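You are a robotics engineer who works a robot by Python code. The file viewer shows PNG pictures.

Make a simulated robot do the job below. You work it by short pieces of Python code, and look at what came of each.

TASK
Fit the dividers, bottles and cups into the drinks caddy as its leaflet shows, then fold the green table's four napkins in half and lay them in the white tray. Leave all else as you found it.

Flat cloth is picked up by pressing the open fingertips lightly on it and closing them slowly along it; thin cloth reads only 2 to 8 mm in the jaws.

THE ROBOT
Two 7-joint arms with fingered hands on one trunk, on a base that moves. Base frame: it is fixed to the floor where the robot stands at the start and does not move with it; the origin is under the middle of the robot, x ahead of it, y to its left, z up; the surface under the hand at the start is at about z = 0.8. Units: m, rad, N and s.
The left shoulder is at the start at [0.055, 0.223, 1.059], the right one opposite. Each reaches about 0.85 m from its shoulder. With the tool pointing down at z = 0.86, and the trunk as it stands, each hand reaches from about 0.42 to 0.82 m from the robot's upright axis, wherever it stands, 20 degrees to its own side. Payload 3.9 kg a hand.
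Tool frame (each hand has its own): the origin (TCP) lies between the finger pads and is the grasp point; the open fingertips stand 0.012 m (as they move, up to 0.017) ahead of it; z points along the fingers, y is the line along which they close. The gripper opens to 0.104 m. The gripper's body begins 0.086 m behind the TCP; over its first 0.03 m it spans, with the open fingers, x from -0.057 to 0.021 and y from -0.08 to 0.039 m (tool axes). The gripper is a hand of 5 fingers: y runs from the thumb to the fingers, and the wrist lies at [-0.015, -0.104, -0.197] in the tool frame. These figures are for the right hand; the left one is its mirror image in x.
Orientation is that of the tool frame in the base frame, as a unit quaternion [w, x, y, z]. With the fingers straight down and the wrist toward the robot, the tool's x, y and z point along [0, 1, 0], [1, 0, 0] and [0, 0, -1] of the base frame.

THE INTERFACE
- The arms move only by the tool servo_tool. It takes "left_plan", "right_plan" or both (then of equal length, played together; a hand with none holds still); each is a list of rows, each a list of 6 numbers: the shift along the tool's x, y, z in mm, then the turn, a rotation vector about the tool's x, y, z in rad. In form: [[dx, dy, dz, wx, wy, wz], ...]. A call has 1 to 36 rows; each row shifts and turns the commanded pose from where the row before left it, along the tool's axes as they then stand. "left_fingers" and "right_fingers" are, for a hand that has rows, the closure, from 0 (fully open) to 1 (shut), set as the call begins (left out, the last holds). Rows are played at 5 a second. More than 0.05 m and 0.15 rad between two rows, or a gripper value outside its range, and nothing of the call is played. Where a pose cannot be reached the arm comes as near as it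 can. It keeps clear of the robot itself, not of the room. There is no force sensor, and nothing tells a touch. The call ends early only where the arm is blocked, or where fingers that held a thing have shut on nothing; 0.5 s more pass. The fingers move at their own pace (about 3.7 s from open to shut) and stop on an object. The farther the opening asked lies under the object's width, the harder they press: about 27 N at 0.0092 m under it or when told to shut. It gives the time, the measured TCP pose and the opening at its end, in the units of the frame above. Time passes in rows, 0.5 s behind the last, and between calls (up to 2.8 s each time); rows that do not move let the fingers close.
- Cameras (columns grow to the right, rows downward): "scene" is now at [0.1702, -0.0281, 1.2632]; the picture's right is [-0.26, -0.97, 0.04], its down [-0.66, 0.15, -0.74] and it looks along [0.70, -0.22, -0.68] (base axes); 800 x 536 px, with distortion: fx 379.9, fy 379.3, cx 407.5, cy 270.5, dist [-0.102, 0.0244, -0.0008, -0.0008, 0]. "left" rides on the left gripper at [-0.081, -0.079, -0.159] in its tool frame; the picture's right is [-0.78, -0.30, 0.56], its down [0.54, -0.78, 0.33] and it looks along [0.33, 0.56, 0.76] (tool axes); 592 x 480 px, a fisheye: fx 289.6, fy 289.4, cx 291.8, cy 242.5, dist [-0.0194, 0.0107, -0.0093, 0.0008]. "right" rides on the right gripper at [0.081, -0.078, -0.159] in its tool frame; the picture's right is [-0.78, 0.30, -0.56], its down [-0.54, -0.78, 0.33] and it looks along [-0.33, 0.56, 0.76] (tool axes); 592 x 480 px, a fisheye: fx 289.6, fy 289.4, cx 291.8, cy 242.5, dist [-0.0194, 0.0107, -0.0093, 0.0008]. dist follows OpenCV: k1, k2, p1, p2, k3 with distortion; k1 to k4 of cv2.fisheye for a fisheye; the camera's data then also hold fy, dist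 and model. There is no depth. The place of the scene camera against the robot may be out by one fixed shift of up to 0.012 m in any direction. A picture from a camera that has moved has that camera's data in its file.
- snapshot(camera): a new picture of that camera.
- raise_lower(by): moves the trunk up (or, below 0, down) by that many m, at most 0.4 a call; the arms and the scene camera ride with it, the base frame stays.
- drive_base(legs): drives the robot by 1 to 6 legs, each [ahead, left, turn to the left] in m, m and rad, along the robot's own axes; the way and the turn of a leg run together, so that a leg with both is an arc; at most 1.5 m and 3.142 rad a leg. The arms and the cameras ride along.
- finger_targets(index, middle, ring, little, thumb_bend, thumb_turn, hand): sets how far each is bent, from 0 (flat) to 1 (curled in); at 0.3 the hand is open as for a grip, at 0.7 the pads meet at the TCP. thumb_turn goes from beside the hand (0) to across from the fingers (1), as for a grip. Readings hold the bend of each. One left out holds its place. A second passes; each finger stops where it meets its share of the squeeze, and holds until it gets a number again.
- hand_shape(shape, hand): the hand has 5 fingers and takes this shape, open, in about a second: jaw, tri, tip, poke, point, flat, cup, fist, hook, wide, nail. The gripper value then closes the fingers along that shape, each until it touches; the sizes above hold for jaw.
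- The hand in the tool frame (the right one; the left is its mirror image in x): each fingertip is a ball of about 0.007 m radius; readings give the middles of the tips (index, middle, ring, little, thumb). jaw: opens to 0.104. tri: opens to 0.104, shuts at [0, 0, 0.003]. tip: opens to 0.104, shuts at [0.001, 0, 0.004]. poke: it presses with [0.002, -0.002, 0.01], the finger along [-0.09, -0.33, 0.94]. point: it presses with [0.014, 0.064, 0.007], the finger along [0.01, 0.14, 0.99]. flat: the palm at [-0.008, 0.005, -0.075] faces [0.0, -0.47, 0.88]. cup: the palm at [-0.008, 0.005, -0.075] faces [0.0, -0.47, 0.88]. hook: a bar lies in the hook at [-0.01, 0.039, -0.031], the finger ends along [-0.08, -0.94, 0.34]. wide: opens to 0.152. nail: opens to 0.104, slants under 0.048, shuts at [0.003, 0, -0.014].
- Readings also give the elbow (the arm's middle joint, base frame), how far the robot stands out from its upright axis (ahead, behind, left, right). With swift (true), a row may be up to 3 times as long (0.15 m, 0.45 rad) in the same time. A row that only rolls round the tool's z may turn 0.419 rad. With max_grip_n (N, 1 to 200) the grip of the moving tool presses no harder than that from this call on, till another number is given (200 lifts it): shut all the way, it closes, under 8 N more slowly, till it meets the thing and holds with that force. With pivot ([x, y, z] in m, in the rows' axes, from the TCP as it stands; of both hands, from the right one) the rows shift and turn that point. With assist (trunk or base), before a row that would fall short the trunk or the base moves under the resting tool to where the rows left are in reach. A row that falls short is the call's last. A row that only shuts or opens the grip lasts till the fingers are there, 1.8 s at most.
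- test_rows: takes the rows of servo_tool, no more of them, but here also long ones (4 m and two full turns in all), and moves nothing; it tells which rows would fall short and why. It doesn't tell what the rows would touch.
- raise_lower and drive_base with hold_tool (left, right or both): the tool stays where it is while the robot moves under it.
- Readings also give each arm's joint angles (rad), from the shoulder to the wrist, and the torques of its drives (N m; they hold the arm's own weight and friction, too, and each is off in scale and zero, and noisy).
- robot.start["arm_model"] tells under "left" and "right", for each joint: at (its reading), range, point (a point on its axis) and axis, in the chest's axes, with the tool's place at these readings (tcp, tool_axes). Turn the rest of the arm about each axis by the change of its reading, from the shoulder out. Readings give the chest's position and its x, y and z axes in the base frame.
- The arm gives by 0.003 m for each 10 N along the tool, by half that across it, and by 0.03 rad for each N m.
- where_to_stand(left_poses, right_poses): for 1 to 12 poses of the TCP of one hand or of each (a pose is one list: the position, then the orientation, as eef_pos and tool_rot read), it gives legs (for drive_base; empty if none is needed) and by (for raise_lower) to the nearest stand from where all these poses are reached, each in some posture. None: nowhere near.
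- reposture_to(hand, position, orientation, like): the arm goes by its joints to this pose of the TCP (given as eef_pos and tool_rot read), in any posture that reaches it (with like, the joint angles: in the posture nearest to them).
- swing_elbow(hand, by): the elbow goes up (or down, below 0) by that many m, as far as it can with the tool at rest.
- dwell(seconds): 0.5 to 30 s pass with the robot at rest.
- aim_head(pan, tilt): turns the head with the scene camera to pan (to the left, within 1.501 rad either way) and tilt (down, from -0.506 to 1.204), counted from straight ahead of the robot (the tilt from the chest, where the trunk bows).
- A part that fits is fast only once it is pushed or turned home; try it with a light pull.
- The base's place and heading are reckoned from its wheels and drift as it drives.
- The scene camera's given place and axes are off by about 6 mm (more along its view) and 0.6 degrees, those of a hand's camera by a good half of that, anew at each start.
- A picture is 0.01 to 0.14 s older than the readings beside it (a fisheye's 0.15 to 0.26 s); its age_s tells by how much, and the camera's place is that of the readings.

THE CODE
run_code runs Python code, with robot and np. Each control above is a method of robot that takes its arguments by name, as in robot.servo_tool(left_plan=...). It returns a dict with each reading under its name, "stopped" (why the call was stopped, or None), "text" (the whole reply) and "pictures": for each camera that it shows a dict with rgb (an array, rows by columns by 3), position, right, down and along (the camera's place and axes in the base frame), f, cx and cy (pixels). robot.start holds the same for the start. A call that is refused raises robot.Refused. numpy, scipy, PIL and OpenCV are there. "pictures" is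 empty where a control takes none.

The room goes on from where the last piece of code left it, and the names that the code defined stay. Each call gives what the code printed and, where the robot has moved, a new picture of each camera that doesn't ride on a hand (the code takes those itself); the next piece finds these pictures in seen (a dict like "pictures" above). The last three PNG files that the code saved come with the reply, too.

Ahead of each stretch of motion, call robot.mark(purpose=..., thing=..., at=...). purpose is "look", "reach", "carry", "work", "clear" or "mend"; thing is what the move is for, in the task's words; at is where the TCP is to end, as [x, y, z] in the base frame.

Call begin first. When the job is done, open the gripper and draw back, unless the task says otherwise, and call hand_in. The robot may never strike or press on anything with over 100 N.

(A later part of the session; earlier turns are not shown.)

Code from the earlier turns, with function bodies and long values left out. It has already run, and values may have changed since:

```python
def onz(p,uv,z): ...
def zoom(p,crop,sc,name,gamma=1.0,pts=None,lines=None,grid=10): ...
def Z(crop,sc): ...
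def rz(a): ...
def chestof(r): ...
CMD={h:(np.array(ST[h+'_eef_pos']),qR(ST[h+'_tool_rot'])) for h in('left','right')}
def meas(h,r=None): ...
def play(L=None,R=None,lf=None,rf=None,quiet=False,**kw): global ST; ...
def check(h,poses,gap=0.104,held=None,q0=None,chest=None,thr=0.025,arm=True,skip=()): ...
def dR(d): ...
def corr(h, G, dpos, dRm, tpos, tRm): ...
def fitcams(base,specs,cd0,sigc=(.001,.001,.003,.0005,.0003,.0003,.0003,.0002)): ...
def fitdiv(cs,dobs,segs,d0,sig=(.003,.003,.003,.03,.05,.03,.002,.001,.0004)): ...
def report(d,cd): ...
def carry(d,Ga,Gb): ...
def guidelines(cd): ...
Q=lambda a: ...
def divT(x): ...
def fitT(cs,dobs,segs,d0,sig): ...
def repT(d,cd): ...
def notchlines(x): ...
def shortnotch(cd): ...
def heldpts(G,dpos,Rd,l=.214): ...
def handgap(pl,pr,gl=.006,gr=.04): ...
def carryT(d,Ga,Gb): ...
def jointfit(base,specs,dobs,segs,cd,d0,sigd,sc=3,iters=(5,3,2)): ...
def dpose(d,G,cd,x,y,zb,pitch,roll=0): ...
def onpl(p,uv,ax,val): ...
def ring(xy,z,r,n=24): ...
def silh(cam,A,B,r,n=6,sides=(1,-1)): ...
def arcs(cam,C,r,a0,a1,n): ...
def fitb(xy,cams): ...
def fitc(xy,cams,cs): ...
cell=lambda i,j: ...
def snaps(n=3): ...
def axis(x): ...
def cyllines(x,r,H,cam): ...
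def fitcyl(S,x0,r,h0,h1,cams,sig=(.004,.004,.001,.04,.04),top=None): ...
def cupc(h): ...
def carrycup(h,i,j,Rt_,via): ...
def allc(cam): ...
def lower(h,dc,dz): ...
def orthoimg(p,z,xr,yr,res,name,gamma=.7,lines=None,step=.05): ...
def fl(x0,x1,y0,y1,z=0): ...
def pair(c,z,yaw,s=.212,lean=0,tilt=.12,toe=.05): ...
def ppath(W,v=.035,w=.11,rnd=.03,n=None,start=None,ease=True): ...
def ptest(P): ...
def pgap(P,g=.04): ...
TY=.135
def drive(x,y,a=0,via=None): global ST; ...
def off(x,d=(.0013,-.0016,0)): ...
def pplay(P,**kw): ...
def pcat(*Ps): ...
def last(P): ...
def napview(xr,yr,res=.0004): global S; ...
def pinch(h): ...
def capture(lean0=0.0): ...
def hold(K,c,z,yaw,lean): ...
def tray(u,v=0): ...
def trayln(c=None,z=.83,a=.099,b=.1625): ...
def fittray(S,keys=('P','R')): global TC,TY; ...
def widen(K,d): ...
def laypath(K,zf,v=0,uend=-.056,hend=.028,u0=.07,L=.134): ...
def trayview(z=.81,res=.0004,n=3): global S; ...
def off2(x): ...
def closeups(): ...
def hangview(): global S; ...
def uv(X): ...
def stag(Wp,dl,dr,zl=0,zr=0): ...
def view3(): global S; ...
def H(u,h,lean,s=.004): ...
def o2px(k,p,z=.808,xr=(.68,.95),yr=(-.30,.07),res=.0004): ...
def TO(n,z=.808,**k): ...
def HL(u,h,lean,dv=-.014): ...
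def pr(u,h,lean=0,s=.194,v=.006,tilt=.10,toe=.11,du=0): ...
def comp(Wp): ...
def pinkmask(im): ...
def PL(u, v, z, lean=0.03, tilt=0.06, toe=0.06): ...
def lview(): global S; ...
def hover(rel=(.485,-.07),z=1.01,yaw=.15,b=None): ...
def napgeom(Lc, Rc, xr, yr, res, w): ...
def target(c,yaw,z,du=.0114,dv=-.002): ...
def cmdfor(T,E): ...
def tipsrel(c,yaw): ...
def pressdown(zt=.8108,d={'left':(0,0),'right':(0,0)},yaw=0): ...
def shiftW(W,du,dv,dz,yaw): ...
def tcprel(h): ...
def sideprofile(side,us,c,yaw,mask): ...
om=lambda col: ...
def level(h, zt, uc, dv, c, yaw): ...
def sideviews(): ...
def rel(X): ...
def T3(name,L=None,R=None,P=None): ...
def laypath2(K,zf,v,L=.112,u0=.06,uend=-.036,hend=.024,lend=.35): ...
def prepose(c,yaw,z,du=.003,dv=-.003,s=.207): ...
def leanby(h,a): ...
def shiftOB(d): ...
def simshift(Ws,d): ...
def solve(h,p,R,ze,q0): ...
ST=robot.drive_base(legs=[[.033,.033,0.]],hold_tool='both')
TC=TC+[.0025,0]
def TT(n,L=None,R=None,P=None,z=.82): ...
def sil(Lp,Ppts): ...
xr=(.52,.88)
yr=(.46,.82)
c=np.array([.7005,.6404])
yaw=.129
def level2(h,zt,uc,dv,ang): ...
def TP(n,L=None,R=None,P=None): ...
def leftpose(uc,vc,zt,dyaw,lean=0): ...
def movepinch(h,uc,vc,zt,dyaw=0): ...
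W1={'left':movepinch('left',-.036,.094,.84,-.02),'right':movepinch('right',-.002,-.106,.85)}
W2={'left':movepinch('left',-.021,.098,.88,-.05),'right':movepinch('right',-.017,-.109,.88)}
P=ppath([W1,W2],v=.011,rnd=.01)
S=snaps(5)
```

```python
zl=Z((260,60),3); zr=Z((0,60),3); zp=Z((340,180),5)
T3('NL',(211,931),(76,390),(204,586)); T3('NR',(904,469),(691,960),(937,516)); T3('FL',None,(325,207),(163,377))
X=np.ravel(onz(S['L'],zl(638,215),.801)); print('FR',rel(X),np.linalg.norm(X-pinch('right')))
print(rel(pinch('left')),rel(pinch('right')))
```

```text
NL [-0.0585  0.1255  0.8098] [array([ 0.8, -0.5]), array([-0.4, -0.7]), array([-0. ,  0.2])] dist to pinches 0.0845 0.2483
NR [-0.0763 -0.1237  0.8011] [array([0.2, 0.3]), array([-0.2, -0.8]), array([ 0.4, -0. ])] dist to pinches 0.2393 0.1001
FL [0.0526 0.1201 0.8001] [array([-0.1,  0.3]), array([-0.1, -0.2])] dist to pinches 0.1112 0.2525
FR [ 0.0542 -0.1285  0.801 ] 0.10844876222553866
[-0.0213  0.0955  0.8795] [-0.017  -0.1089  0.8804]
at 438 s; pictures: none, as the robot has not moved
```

```python
K,c0,y0=capture(.015)
K=widen(K,.003)
b=np.array(ST['robot x, y, heading']); ch=chestof(ST); tgt=np.array([.166,.052])
cc=b[:2]+[.588,-.152]
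W=[hold(K,c0[:2]+[-.002,0],.925,y0,.1),hold(K,cc,.978,TY,.3)]
P=ppath(W,v=.02,w=.07)
check('left',P['left'],gap=.005,thr=.05,skip=('table','rack'));check('right',P['right'],gap=.005,thr=.05,skip=('table','rack')); t_=ptest(P); print(len(P['left']),pgap(P,.005),t_[:60]); assert t_.startswith('every')
for h in CMD:
    for f in(.4,.6,.8,1):
        d=np.r_[(tgt-b[:2])*f,0]; q=check(h,[(P[h][-1][0]+d,P[h][-1][1])],gap=.005,thr=.05,chest=(ch[0]+d,ch[1]),skip=('table',))
robot.mark(purpose='carry',thing='purple napkin',at=P['right'][-1][0].tolist())
pplay(P)
print({k:ST[k] for k in ST if 'gap' in k})
```

```text
pinch centre [0.6824 0.6313 0.8799] yaw 0.15 sep 0.2045
left 8 rows; close: {} ik err 0.0000 q [ 2.06  0.19 -1.68  1.68  0.94 -1.43  1.6 ] elbow [0.4288 1.0399 1.1596]
right 8 rows; close: {} ik err 0.0000 q [-0.53  2.25  0.64  1.82  1.4  -0.46  0.82] elbow [0.2736 0.3028 1.21  ]
8 0.0218 every row is in reach
left fingertips at the last pose, as n
left 1 rows; close: {} ik err 0.0000 q [ 2.06  0.19 -1.68  1.68  0.94 -1.44  1.6 ] elbow [0.4693 0.7515 1.1575]
left 1 rows; close: {} ik err 0.0000 q [ 2.06  0.19 -1.68  1.68  0.94 -1.44  1.6 ] elbow [0.4892 0.6072 1.1575]
left 1 rows; close: {} ik err 0.0000 q [ 2.06  0.19 -1.68  1.68  0.94 -1.44  1.6 ] elbow [0.5092 0.4628 1.1575]
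left 1 rows; close: {} ik err 0.0000 q [ 2.06  0.19 -1.68  1.68  0.94 -1.44  1.6 ] elbow [0.5291 0.3185 1.1575]
right 1 rows; close: {} ik err 0.0001 q [-0.59  2.2   0.73  1.82  1.38 -0.52  0.79] elbow [0.3147 0.0059 1.1946]
right 1 rows; close: {} ik err 0.0001 q [-0.59  2.2   0.73  1.82  1.38 -0.52  0.79] elbow [ 0.3346 -0.1384  1.1946]
right 1 rows; close: {} ik err 0.0001 q [-0.59  2.2   0.73  1.82  1.38 -0.52  0.79] elbow [ 0.3545 -0.2827  1.1946]
right 1 rows; close: {} ik err 0.0001 q [-0.59  2.2   0.73  1.82  1.38 -0.52  0.79] elbow [ 0.3744 -0.427   1.1946]
left pos [0.639  0.7261 0.9836] err mm [-0.4 -0.1  0.7] rot err [ 0.004  0.001 -0.001] gap 0.0 elbow [0.427, 1.041, 1.16] 
   q [2.072, 0.19, -1.679, 1.688, 0.951, -1.438, 1.599] tq [17.79, 2.27, 4.15, -2.44, -1.05, -0.9, -0.37]
right pos [0.6691 0.5215 0.979 ] err mm [0.1 1.2 0.4] rot err [ 0.001  0.005 -0.003] gap 0.0029 elbow [0.272, 0.307, 1.216] 
   q [-0.504, 2.264, 0.613, 1.827, 1.417, -0.452, 0.827] tq [13.17, 4.83, 5.48, -4.27, -0.62, 0.23, -0.12]
{'left_finger_gap': 0.0, 'right_finger_gap': 0.0029}
at 440 s; pictures: scene
```

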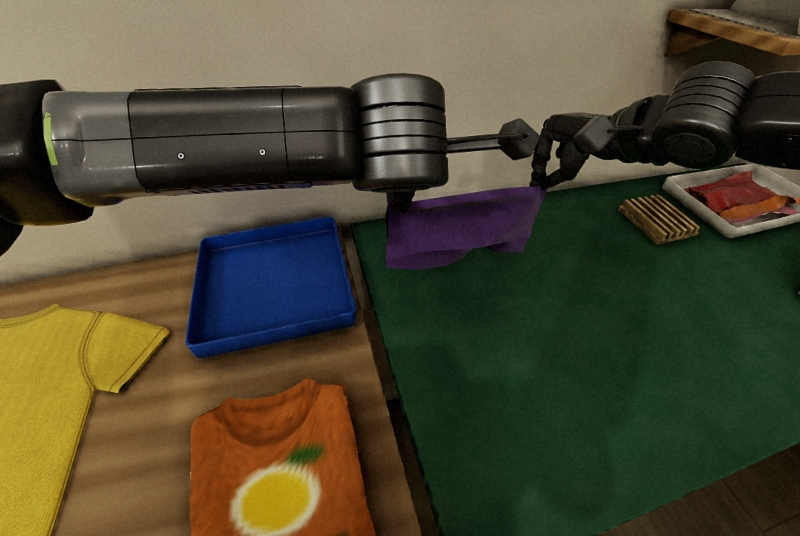

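```python
hangview(); zoom(S['P'],(360,110,660,350),4,'P.png',.6,grid=0)
```

```text
at 441 s; pictures: L.png, R.png, P.png
```

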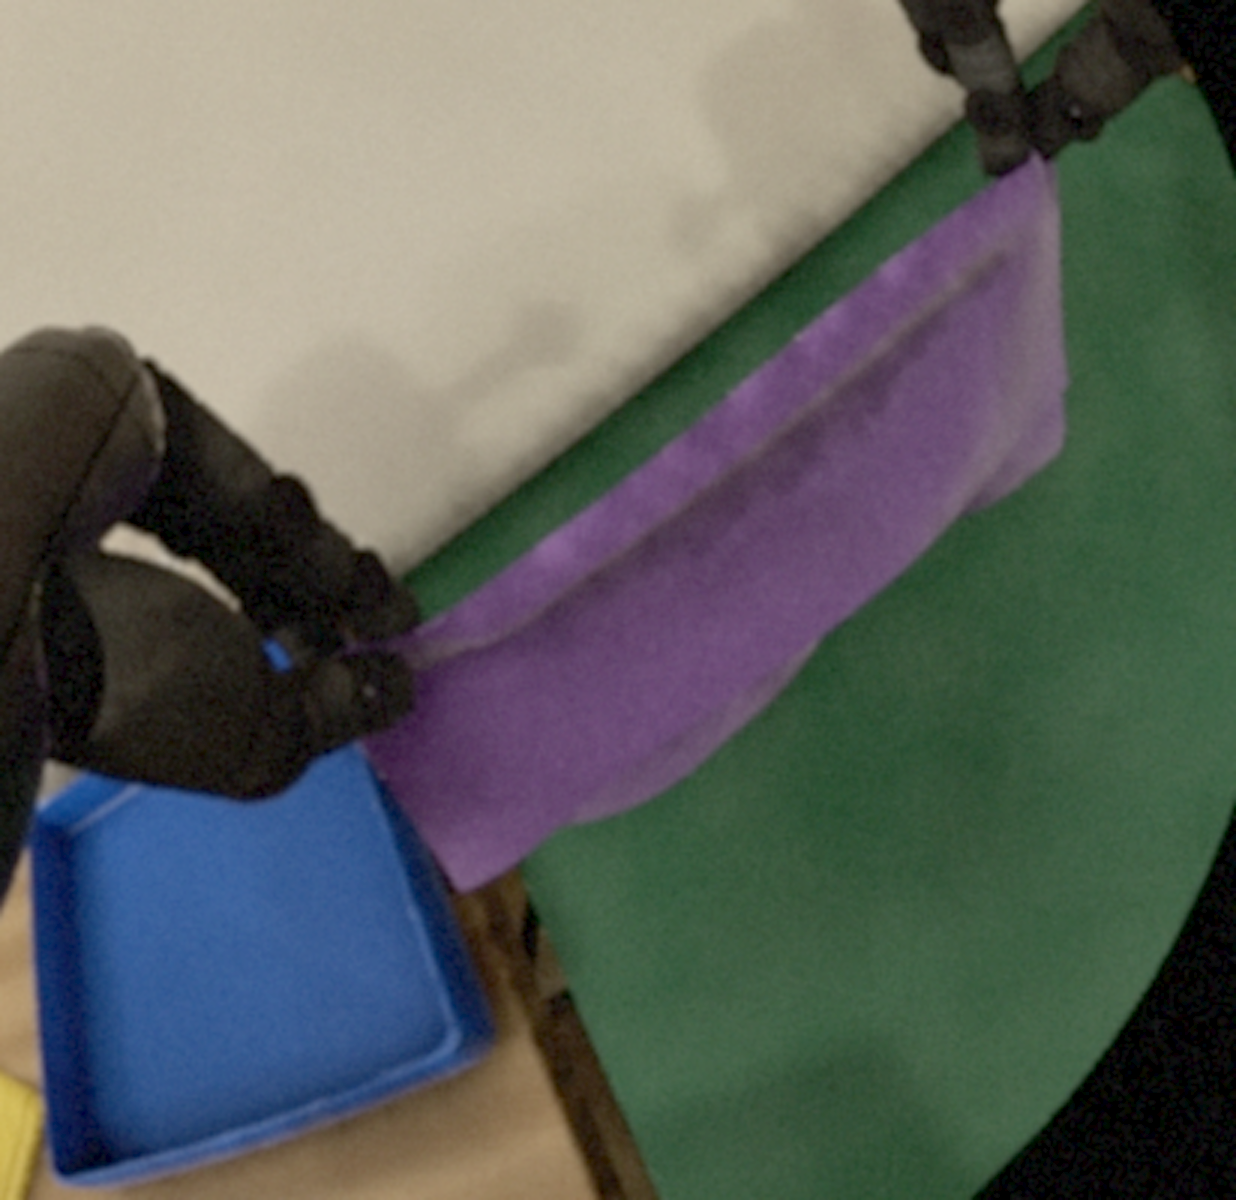

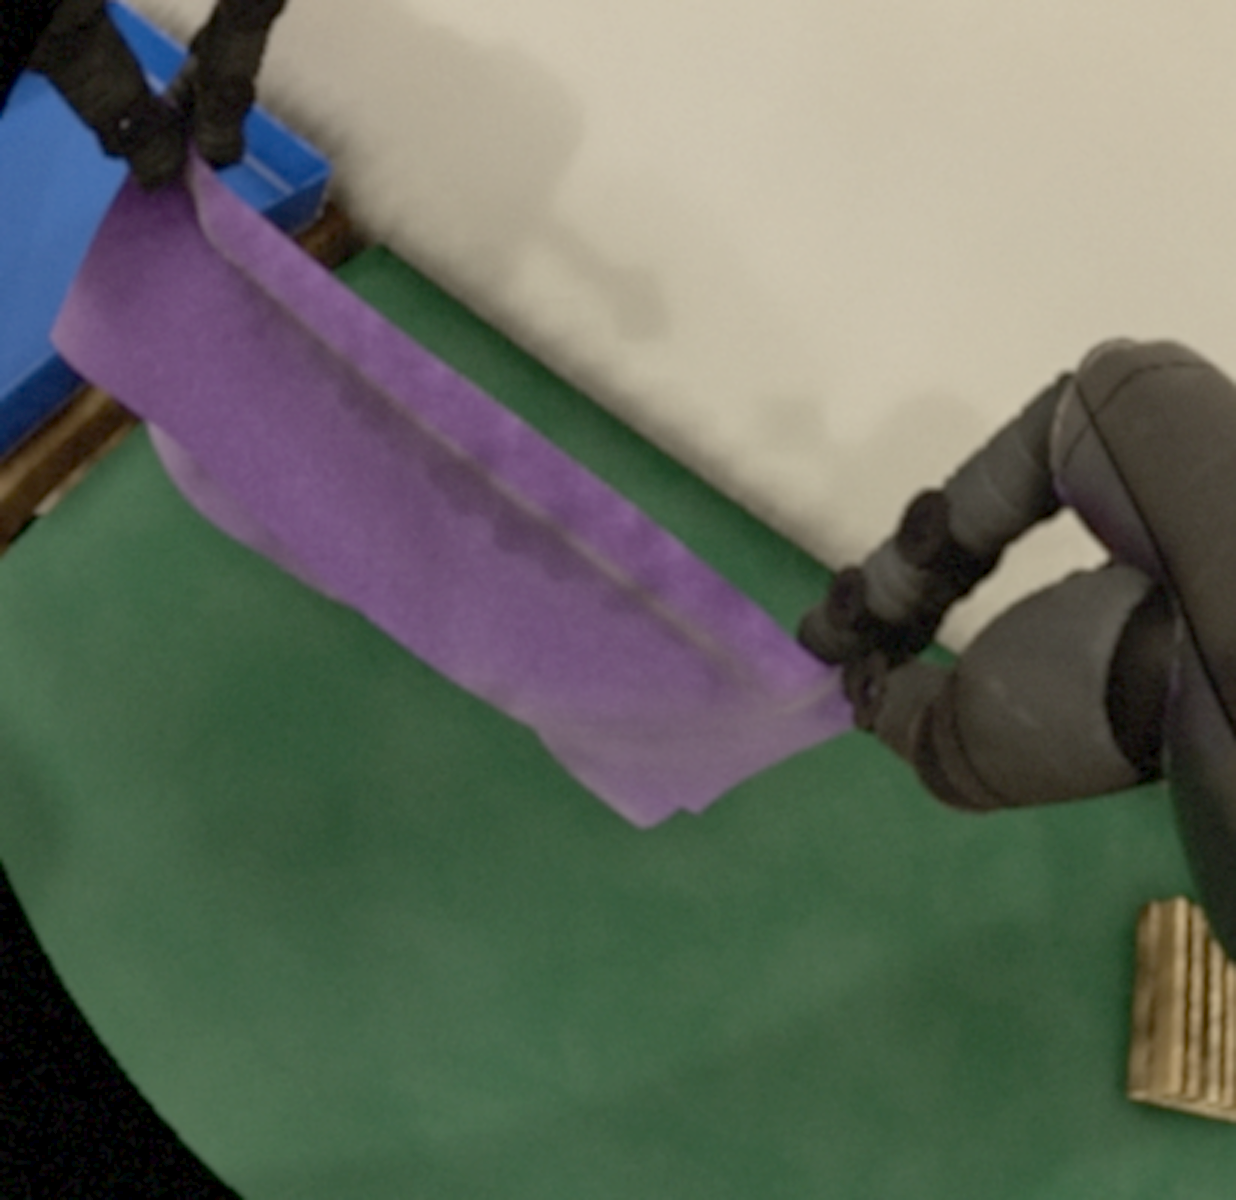

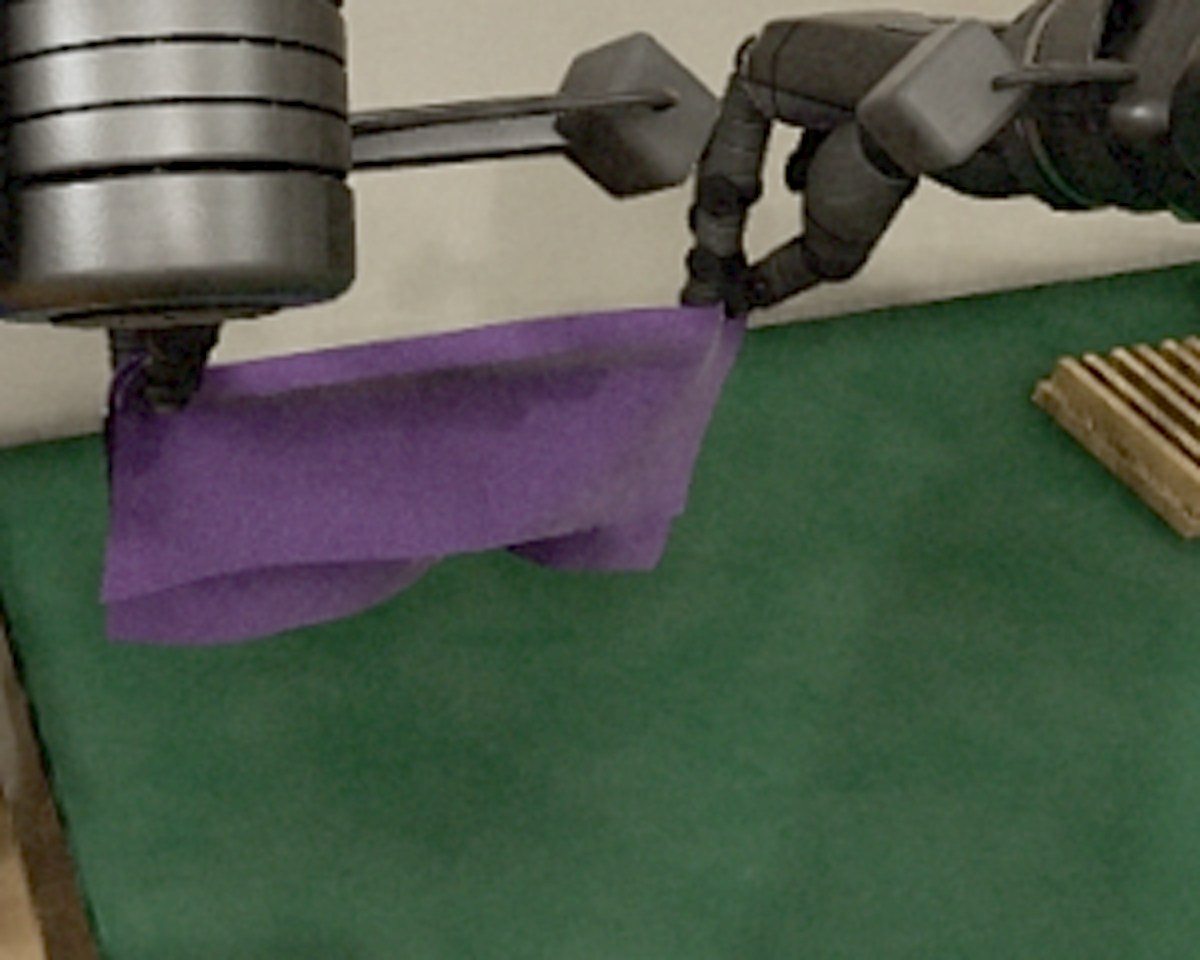

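```python
zl=Z((180,80),3); zr=Z((0,80),3); zp=Z((360,110),4)
c=(pinch('left')+pinch('right'))[:2]/2; yaw=TY
T3('NL',(461,893),(52,340),(104,600)); T3('NR',(1068,385),(697,813),(683,515)); T3('FR',(1062,453),(645,829),(655,570))
print(rel(pinch('left')),rel(pinch('right')))
for z in(.84,.85,.86,.87): print(z,rel(np.ravel(onz(S['P'],zp(107,638),z))))
```

```text
NL [-0.0251  0.1311  0.9054] [array([ 1.6, -0.8]), array([-0.6, -1.1]), array([-0.3,  0.2])] dist to pinches 0.0819 0.247
NR [-0.0002 -0.1156  0.8694] [array([ 0.3, -0.1]), array([ 0.1, -0.1]), array([-0.2,  0. ])] dist to pinches 0.2447 0.1097
FR [-0.0027 -0.1083  0.8426] [array([-0.1, -0.9]), array([-0.6,  0.1]), array([-0. ,  0.2])] dist to pinches 0.2517 0.1359
[-0.0005  0.1035  0.9785] [ 0.0005 -0.1035  0.9784]
0.84 [0.0218 0.1202 0.84  ]
0.85 [0.0119 0.1223 0.85  ]
0.86 [0.002  0.1244 0.86  ]
0.87 [-0.0079  0.1265  0.87  ]
at 441 s; pictures: none, as the robot has not moved
```

```python
robot.mark(purpose='carry',thing='purple napkin',at=[.769,-.2,.979])
drive(.164,.05,0)
print({k:ST[k] for k in ST if 'gap' in k})
```

```text
None [0.1636, 0.0511, 0.006] [0.1809, 0.051, 1.0601]
left pos [0.7362 0.004  0.9833] err mm [-0.4 -0.1  0.7] rot err [ 0.004  0.001 -0.001] gap 0.0 elbow [0.525, 0.319, 1.16] 
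   q [2.072, 0.192, -1.679, 1.689, 0.948, -1.438, 1.6] tq [17.2, 1.89, 4.25, -2.36, -1.02, -0.85, -0.33]
right pos [ 0.7653 -0.2004  0.9795] err mm [0.1 1.2 0.4] rot err [ 0.001  0.005 -0.003] gap 0.0029 elbow [0.368, -0.415, 1.216] 
   q [-0.503, 2.265, 0.613, 1.829, 1.419, -0.454, 0.827] tq [12.93, 4.9, 5.4, -4.57, -0.56, 0.29, -0.11]
{'left_finger_gap': 0.0, 'right_finger_gap': 0.0029}
at 445 s; pictures: scene
```

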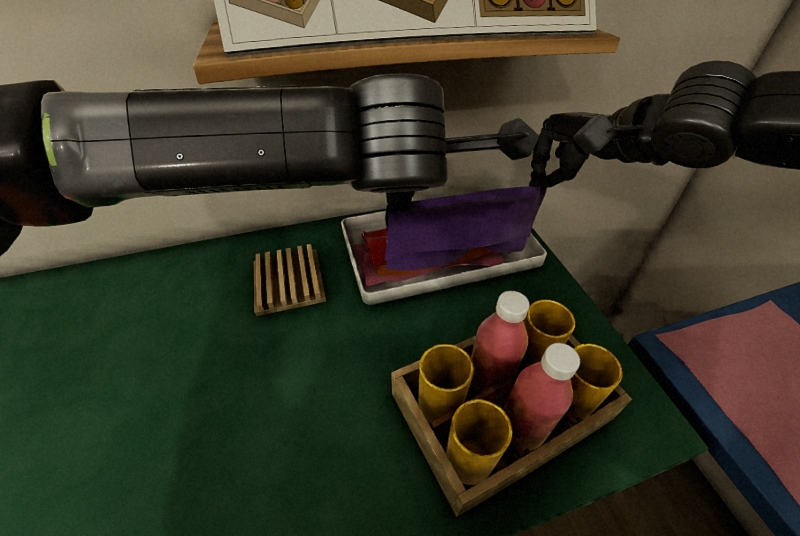

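```python
hangview()
zoom(S['P'],(330,160,590,340),5,'P.png',.6,grid=0,lines=trayln())
```

```text
at 446 s; pictures: L.png, R.png, P.png
```

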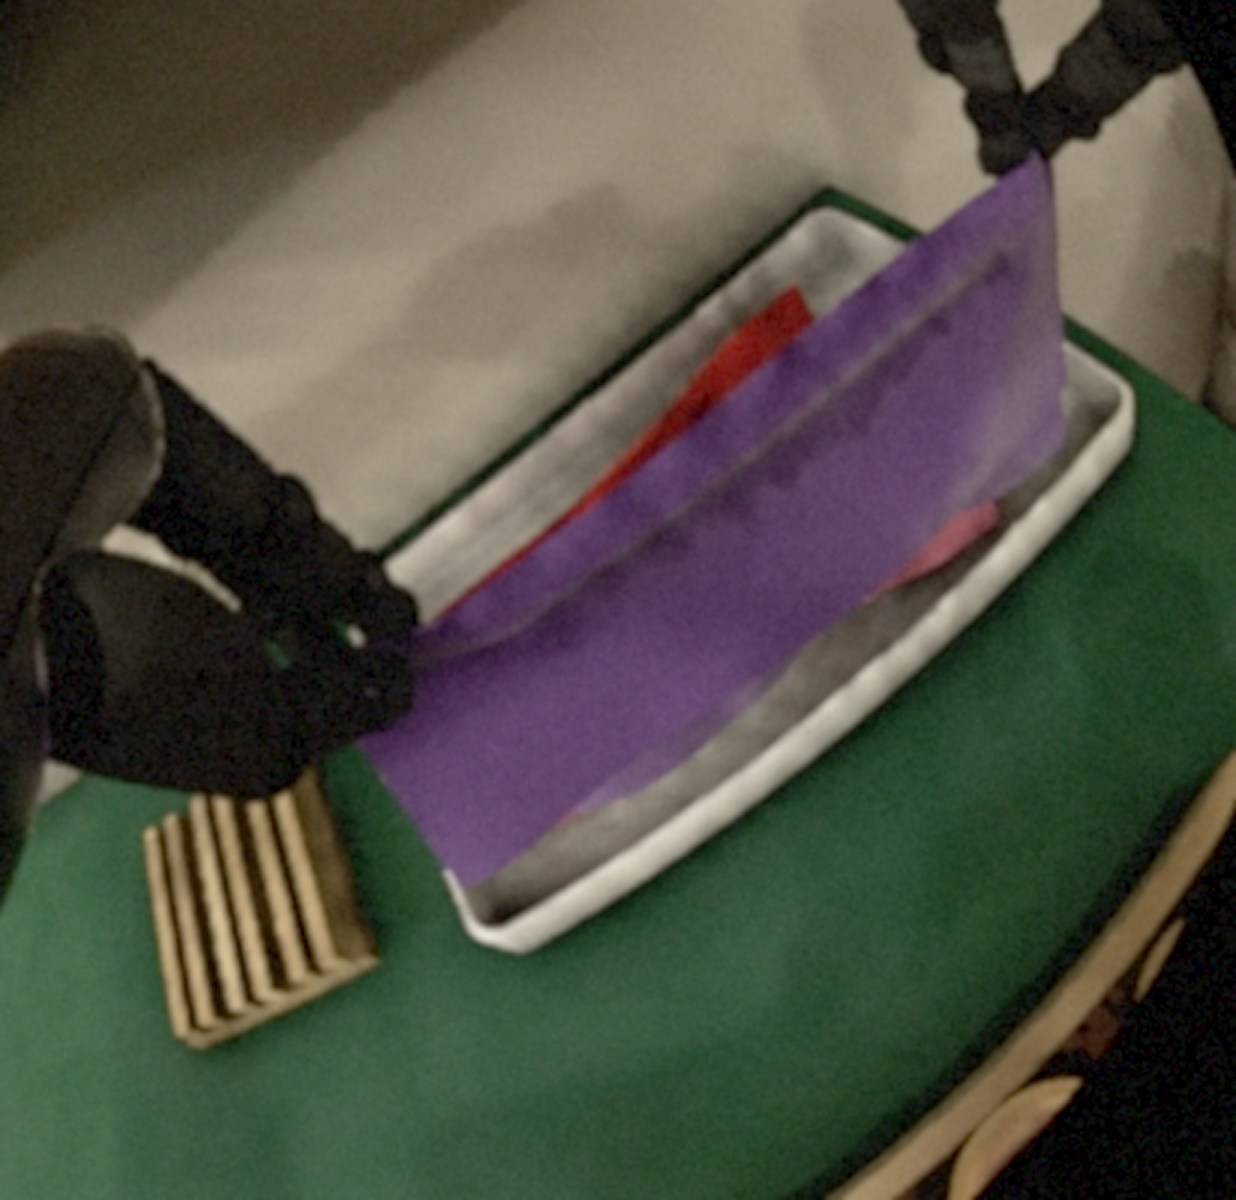

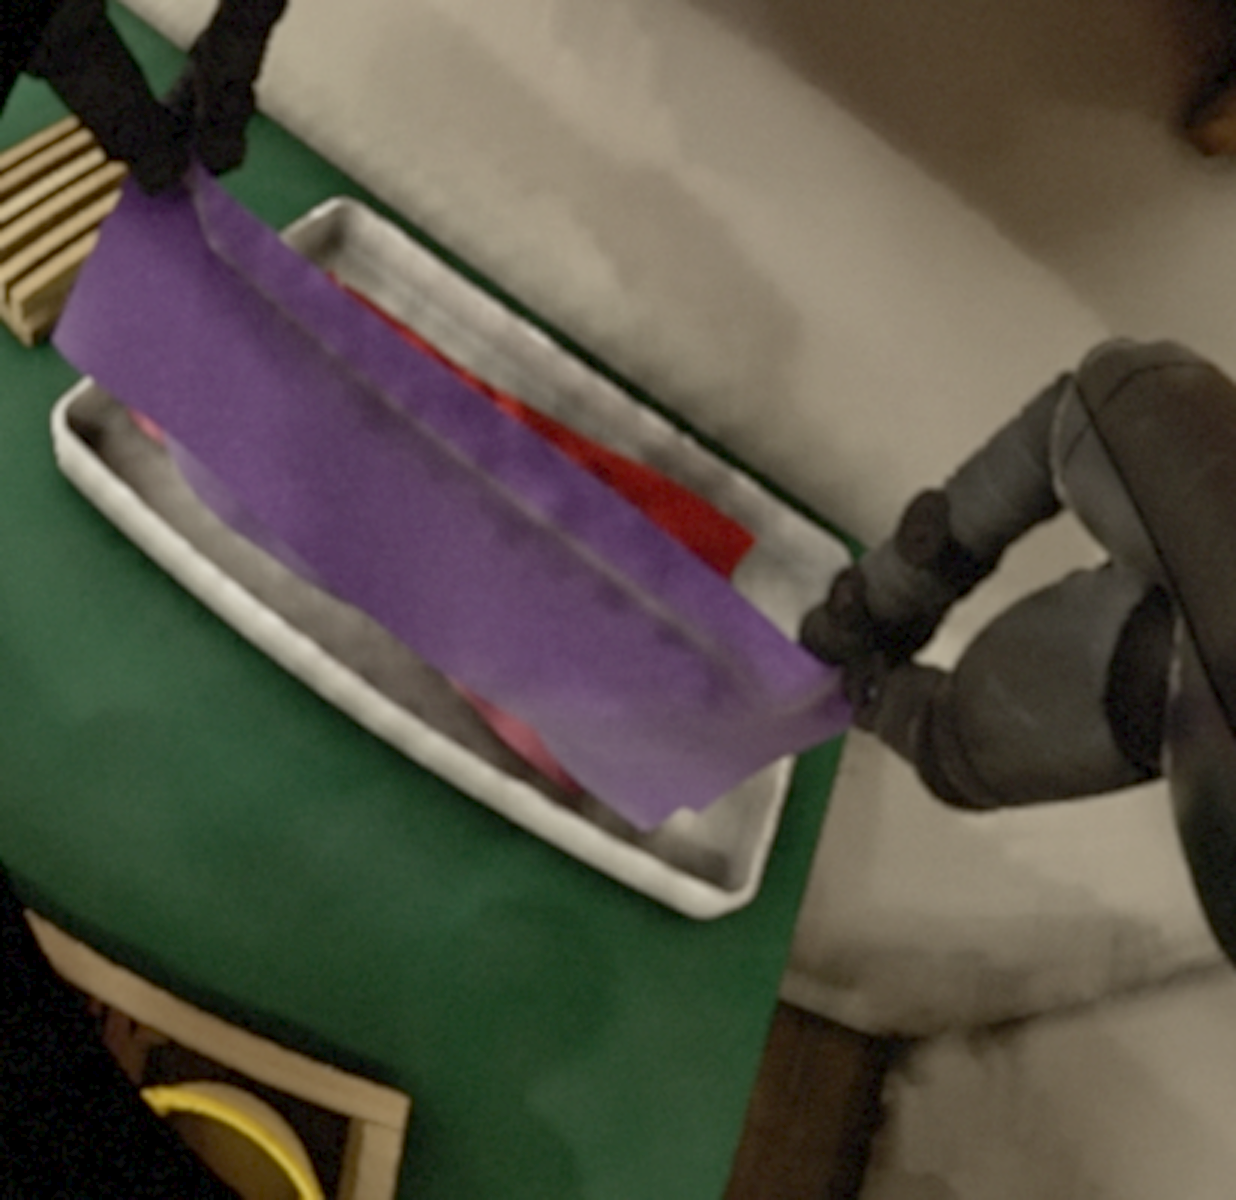

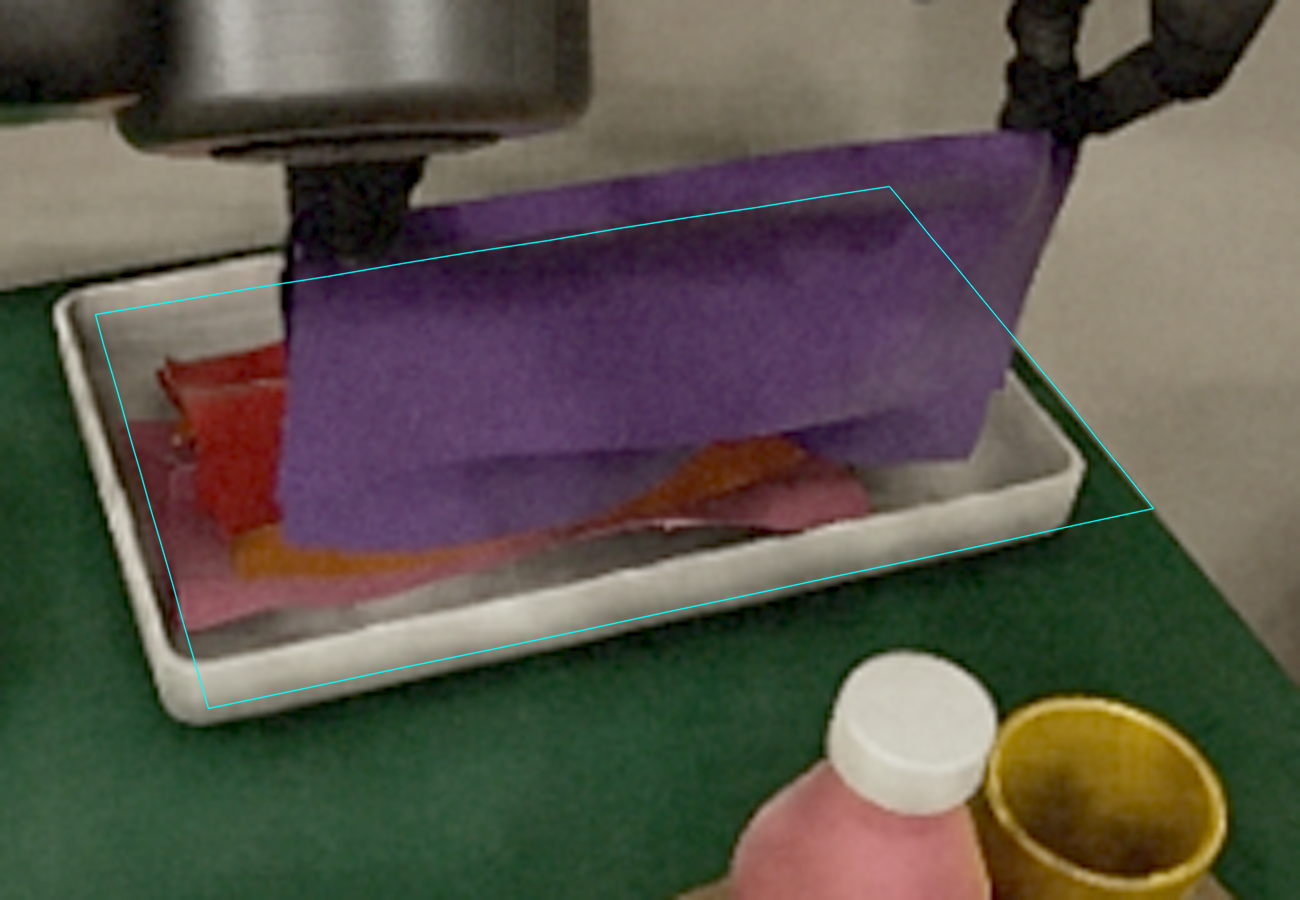

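```python
TCold=TC.copy(); TC=TC+[.016,.012]
fittray(S); TC=TC+[.0025,0]; print(TC-TCold)
shiftOB(TC-np.array([.816,-.1124]))
zoom(S['L'],(180,80,592,480),3,'L.png',.6,grid=0,lines=trayln()); zoom(S['R'],(0,80,412,480),3,'R.png',.6,grid=0,lines=trayln())
K,c0,y0=capture(.3); print(uv(c0))
def both(ul,ur,z,l,v=.002,dz=0):
    W=hold(K,tray((ul+ur)/2,v),z,TY,l); e=rz(TY)@[1,0,0]; d=(ul-ur)/2
    return {'left':(W['left'][0]+e*d+[0,0,dz],W['left'][1]),'right':(W['right'][0]-e*d,W['right'][1])}
for le in(.2,.28,.35):
    W=[both(-.066,-.066,.955,.26),both(-.05,-.05,.927,.24),both(-.028,-.022,.894,.24),both(.002,.013,.863,le+.02),both(.024,.041,.843,le,dz=.002),both(.029,.05,.836,le,dz=.004)]
    P=ppath(W,v=.013,w=.06,rnd=.012)
    P2=pcat(P,ppath([both(.046,.056,.85,le+.02),both(.05,.055,.875,le+.08)],v=.02,start=last(P)))
    t_=ptest(P2); print(le,len(P['left']),pgap(P,.005),t_[:160])
    if t_.startswith('every'): break
check('left',P2['left'],gap=.02,thr=.04,skip=('table',));check('right',P2['right'],gap=.02,thr=.04,skip=('table',))
```

```text
n 22 rms 0.87
tray [ 0.8341 -0.0835  0.189 ] [0.0003 0.0003 0.0028]
[0.0152 0.0111]
pinch centre [ 0.7507 -0.0994  0.9785] yaw 0.171 sep 0.2067
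[-0.0874  0.0004  0.9785]
0.2 18 0.0237 right hand would fall short: row 17, 18 (row 17: joint 1, 2 at its end (1 is at the shoulder); short by 0.004 m and 0.0 rad; another posture of the arm reaches 
0.28 18 0.0237 every row is in reach
left fingertips at the last pose, as now bent (base frame): [[0.873, 0.02, 0.878], [0.87, 0.039, 0.877], [0.841, 0.055, 0.94], [0.838, 0.0
left 22 rows; close: {('tray', 'fing'): (0.0243, 17)} ik err 0.0000 q [ 1.84  0.12 -1.83  1.23  0.73 -1.07  1.51] elbow [0.5442 0.2955 1.0828]
right 22 rows; close: {('tray', 'fing'): (0.0209, 17), ('wall', 'fing'): (0.038, 19)} ik err 0.0069 q [-1.1   2.53  0.87  1.23  1.45 -0.24  0.66] elbow [ 0.4881 -0.3452  1.1267]
at 446 s; pictures: scene, L.png, R.png
```

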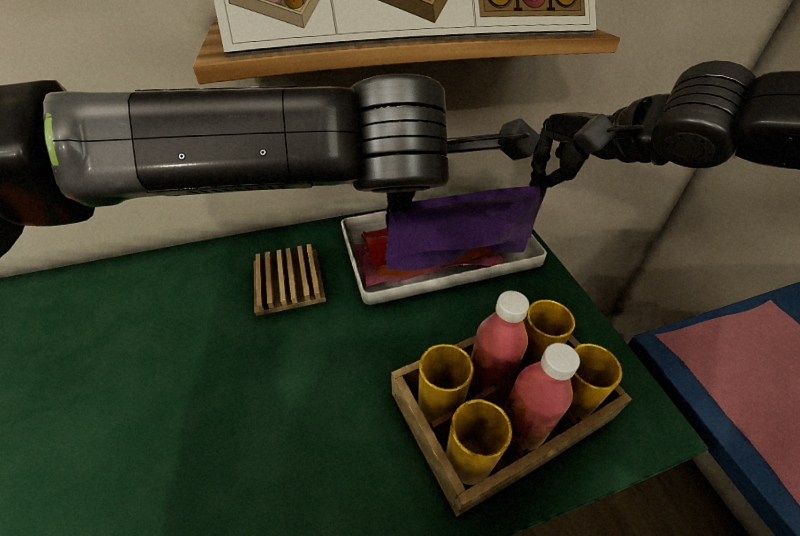

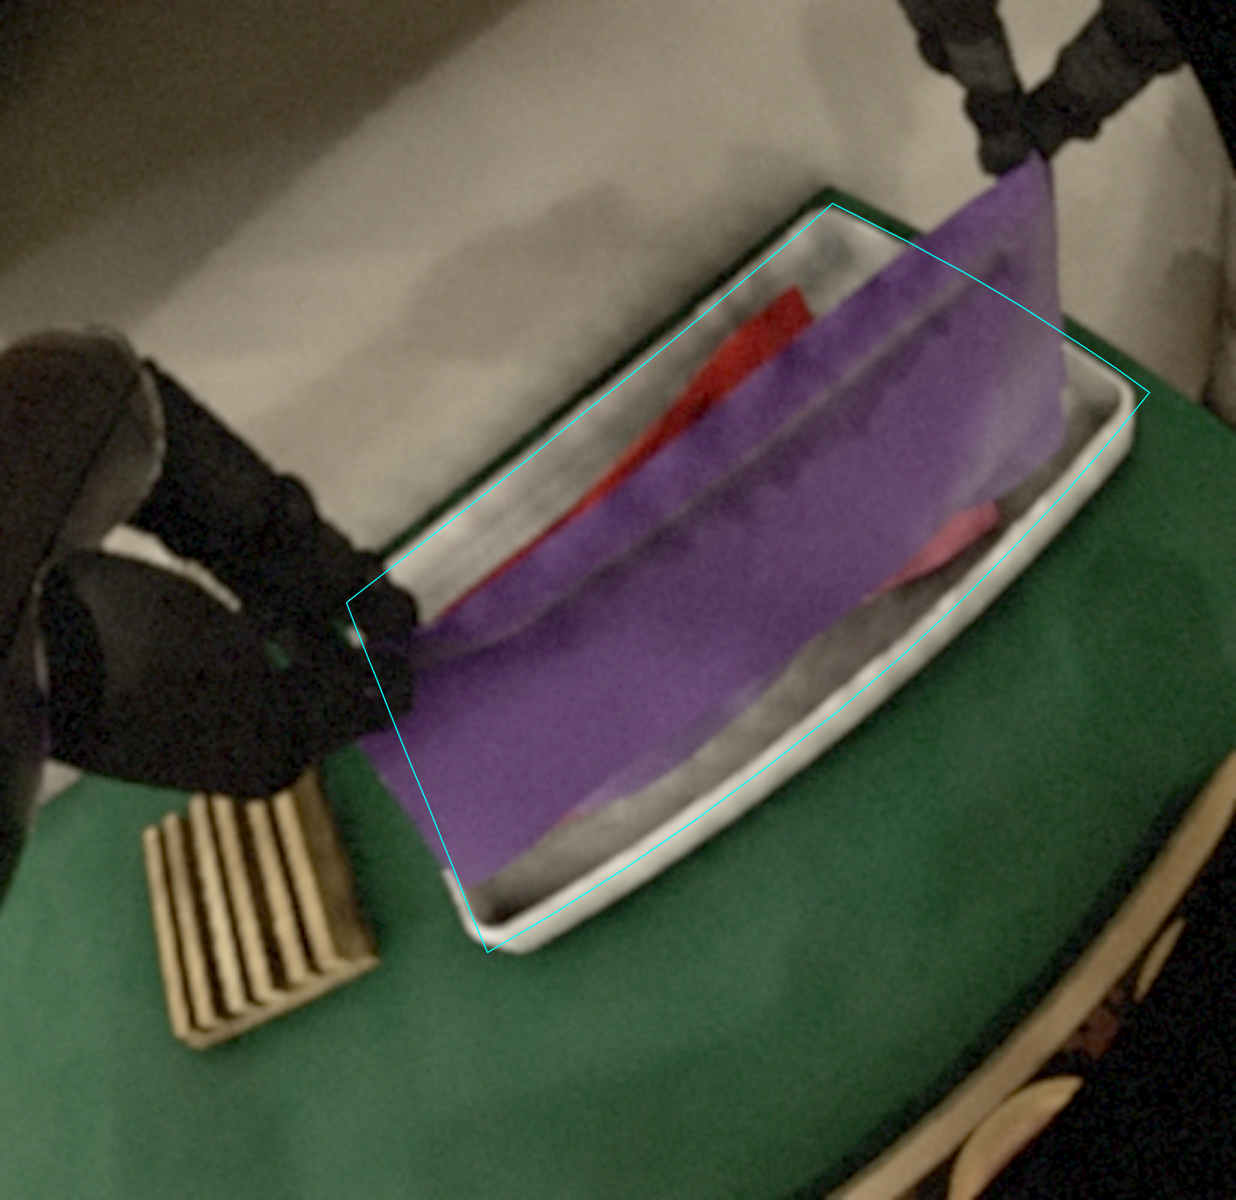

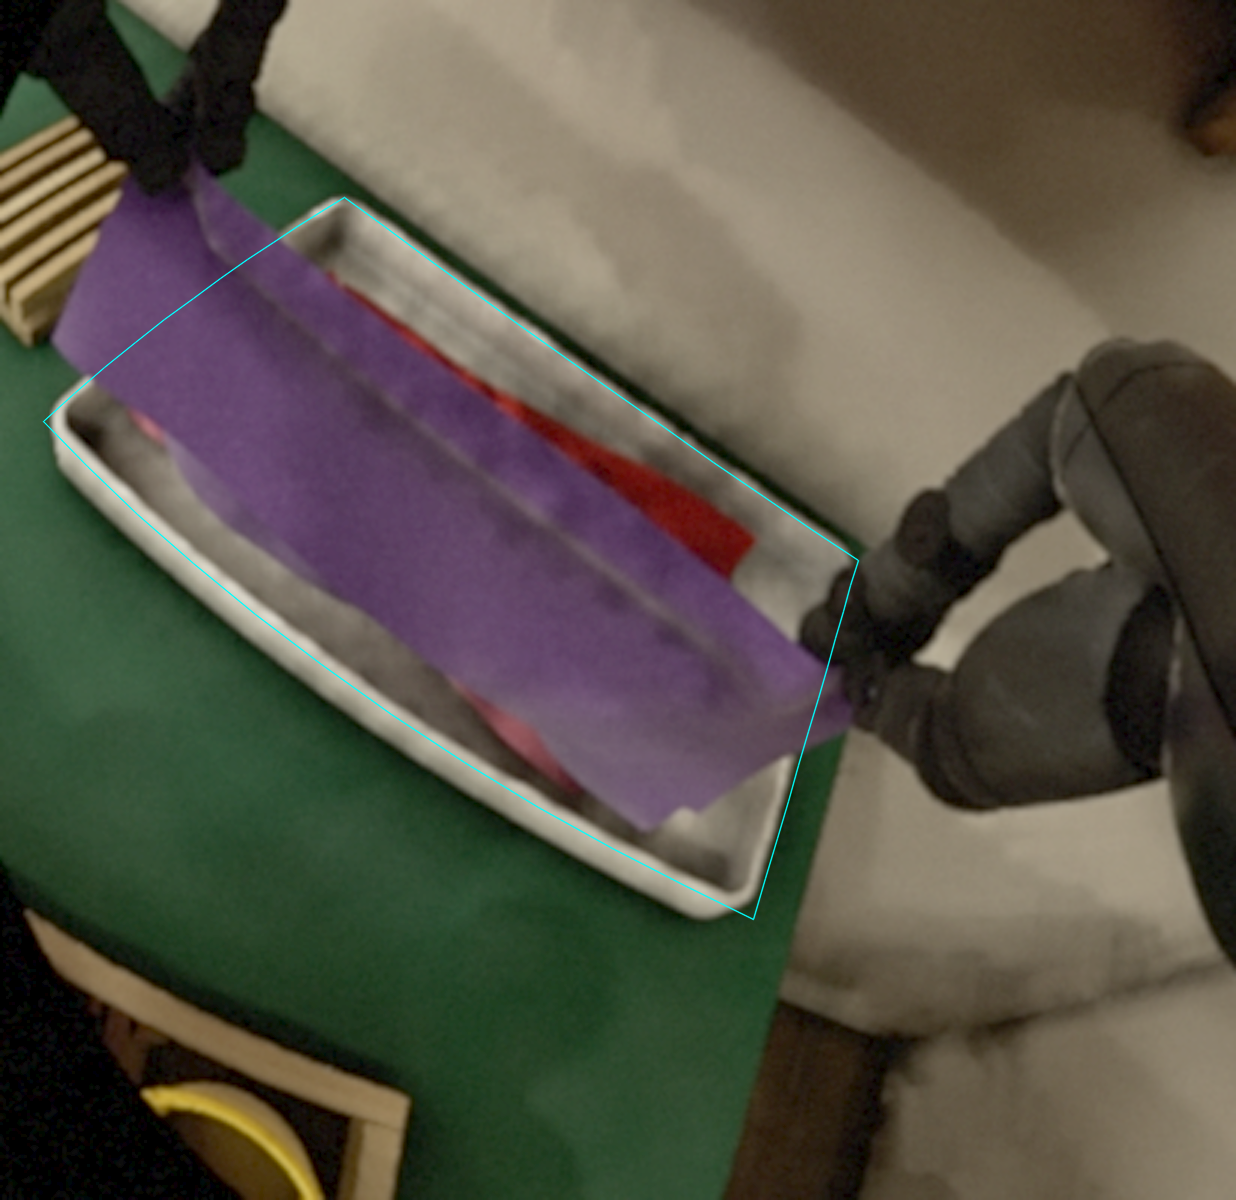

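```python
le=.28; vv=.004
W=[both(-.07,-.07,.956,.28,vv),both(-.052,-.052,.934,.27,vv),both(-.043,-.041,.92,.27,vv)]
P=ppath(W,v=.011,w=.06,rnd=.01)
robot.mark(purpose='carry',thing='purple napkin',at=both(.029,.05,.836,le,vv)['right'][0].tolist())
pplay(P); print(uv(pinch('left')),uv(pinch('right')))
```

```text
left pos [0.777  0.0146 0.9242] err mm [-0.8 -1.1  0.2] rot err [0.006 0.    0.002] gap 0.0 elbow [0.535, 0.318, 1.125] 
   q [1.963, 0.185, -1.752, 1.571, 0.873, -1.325, 1.587] tq [18.52, 1.67, 4.59, -1.69, -1.09, -0.57, -0.21]
right pos [ 0.8119 -0.1883  0.9203] err mm [ 0.   0.8 -0.4] rot err [ 0.007  0.005 -0.005] gap 0.0029 elbow [0.422, -0.384, 1.199] 
   q [-0.724, 2.395, 0.637, 1.644, 1.41, -0.33, 0.838] tq [15.25, 4.0, 5.7, -4.37, -0.57, 0.35, 0.0]
[-0.0436  0.1064  0.9192] [-0.0411 -0.1001  0.9197]
at 448 s; pictures: scene
```

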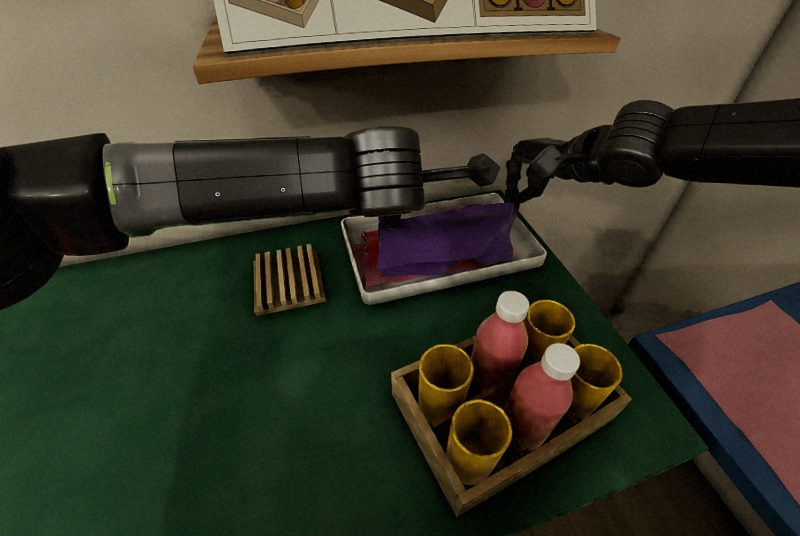

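```python
view3(); zoom(S['P'],(330,160,590,340),5,'P.png',.55,grid=0)
```

```text
at 448 s; pictures: L.png, R.png, P.png
```

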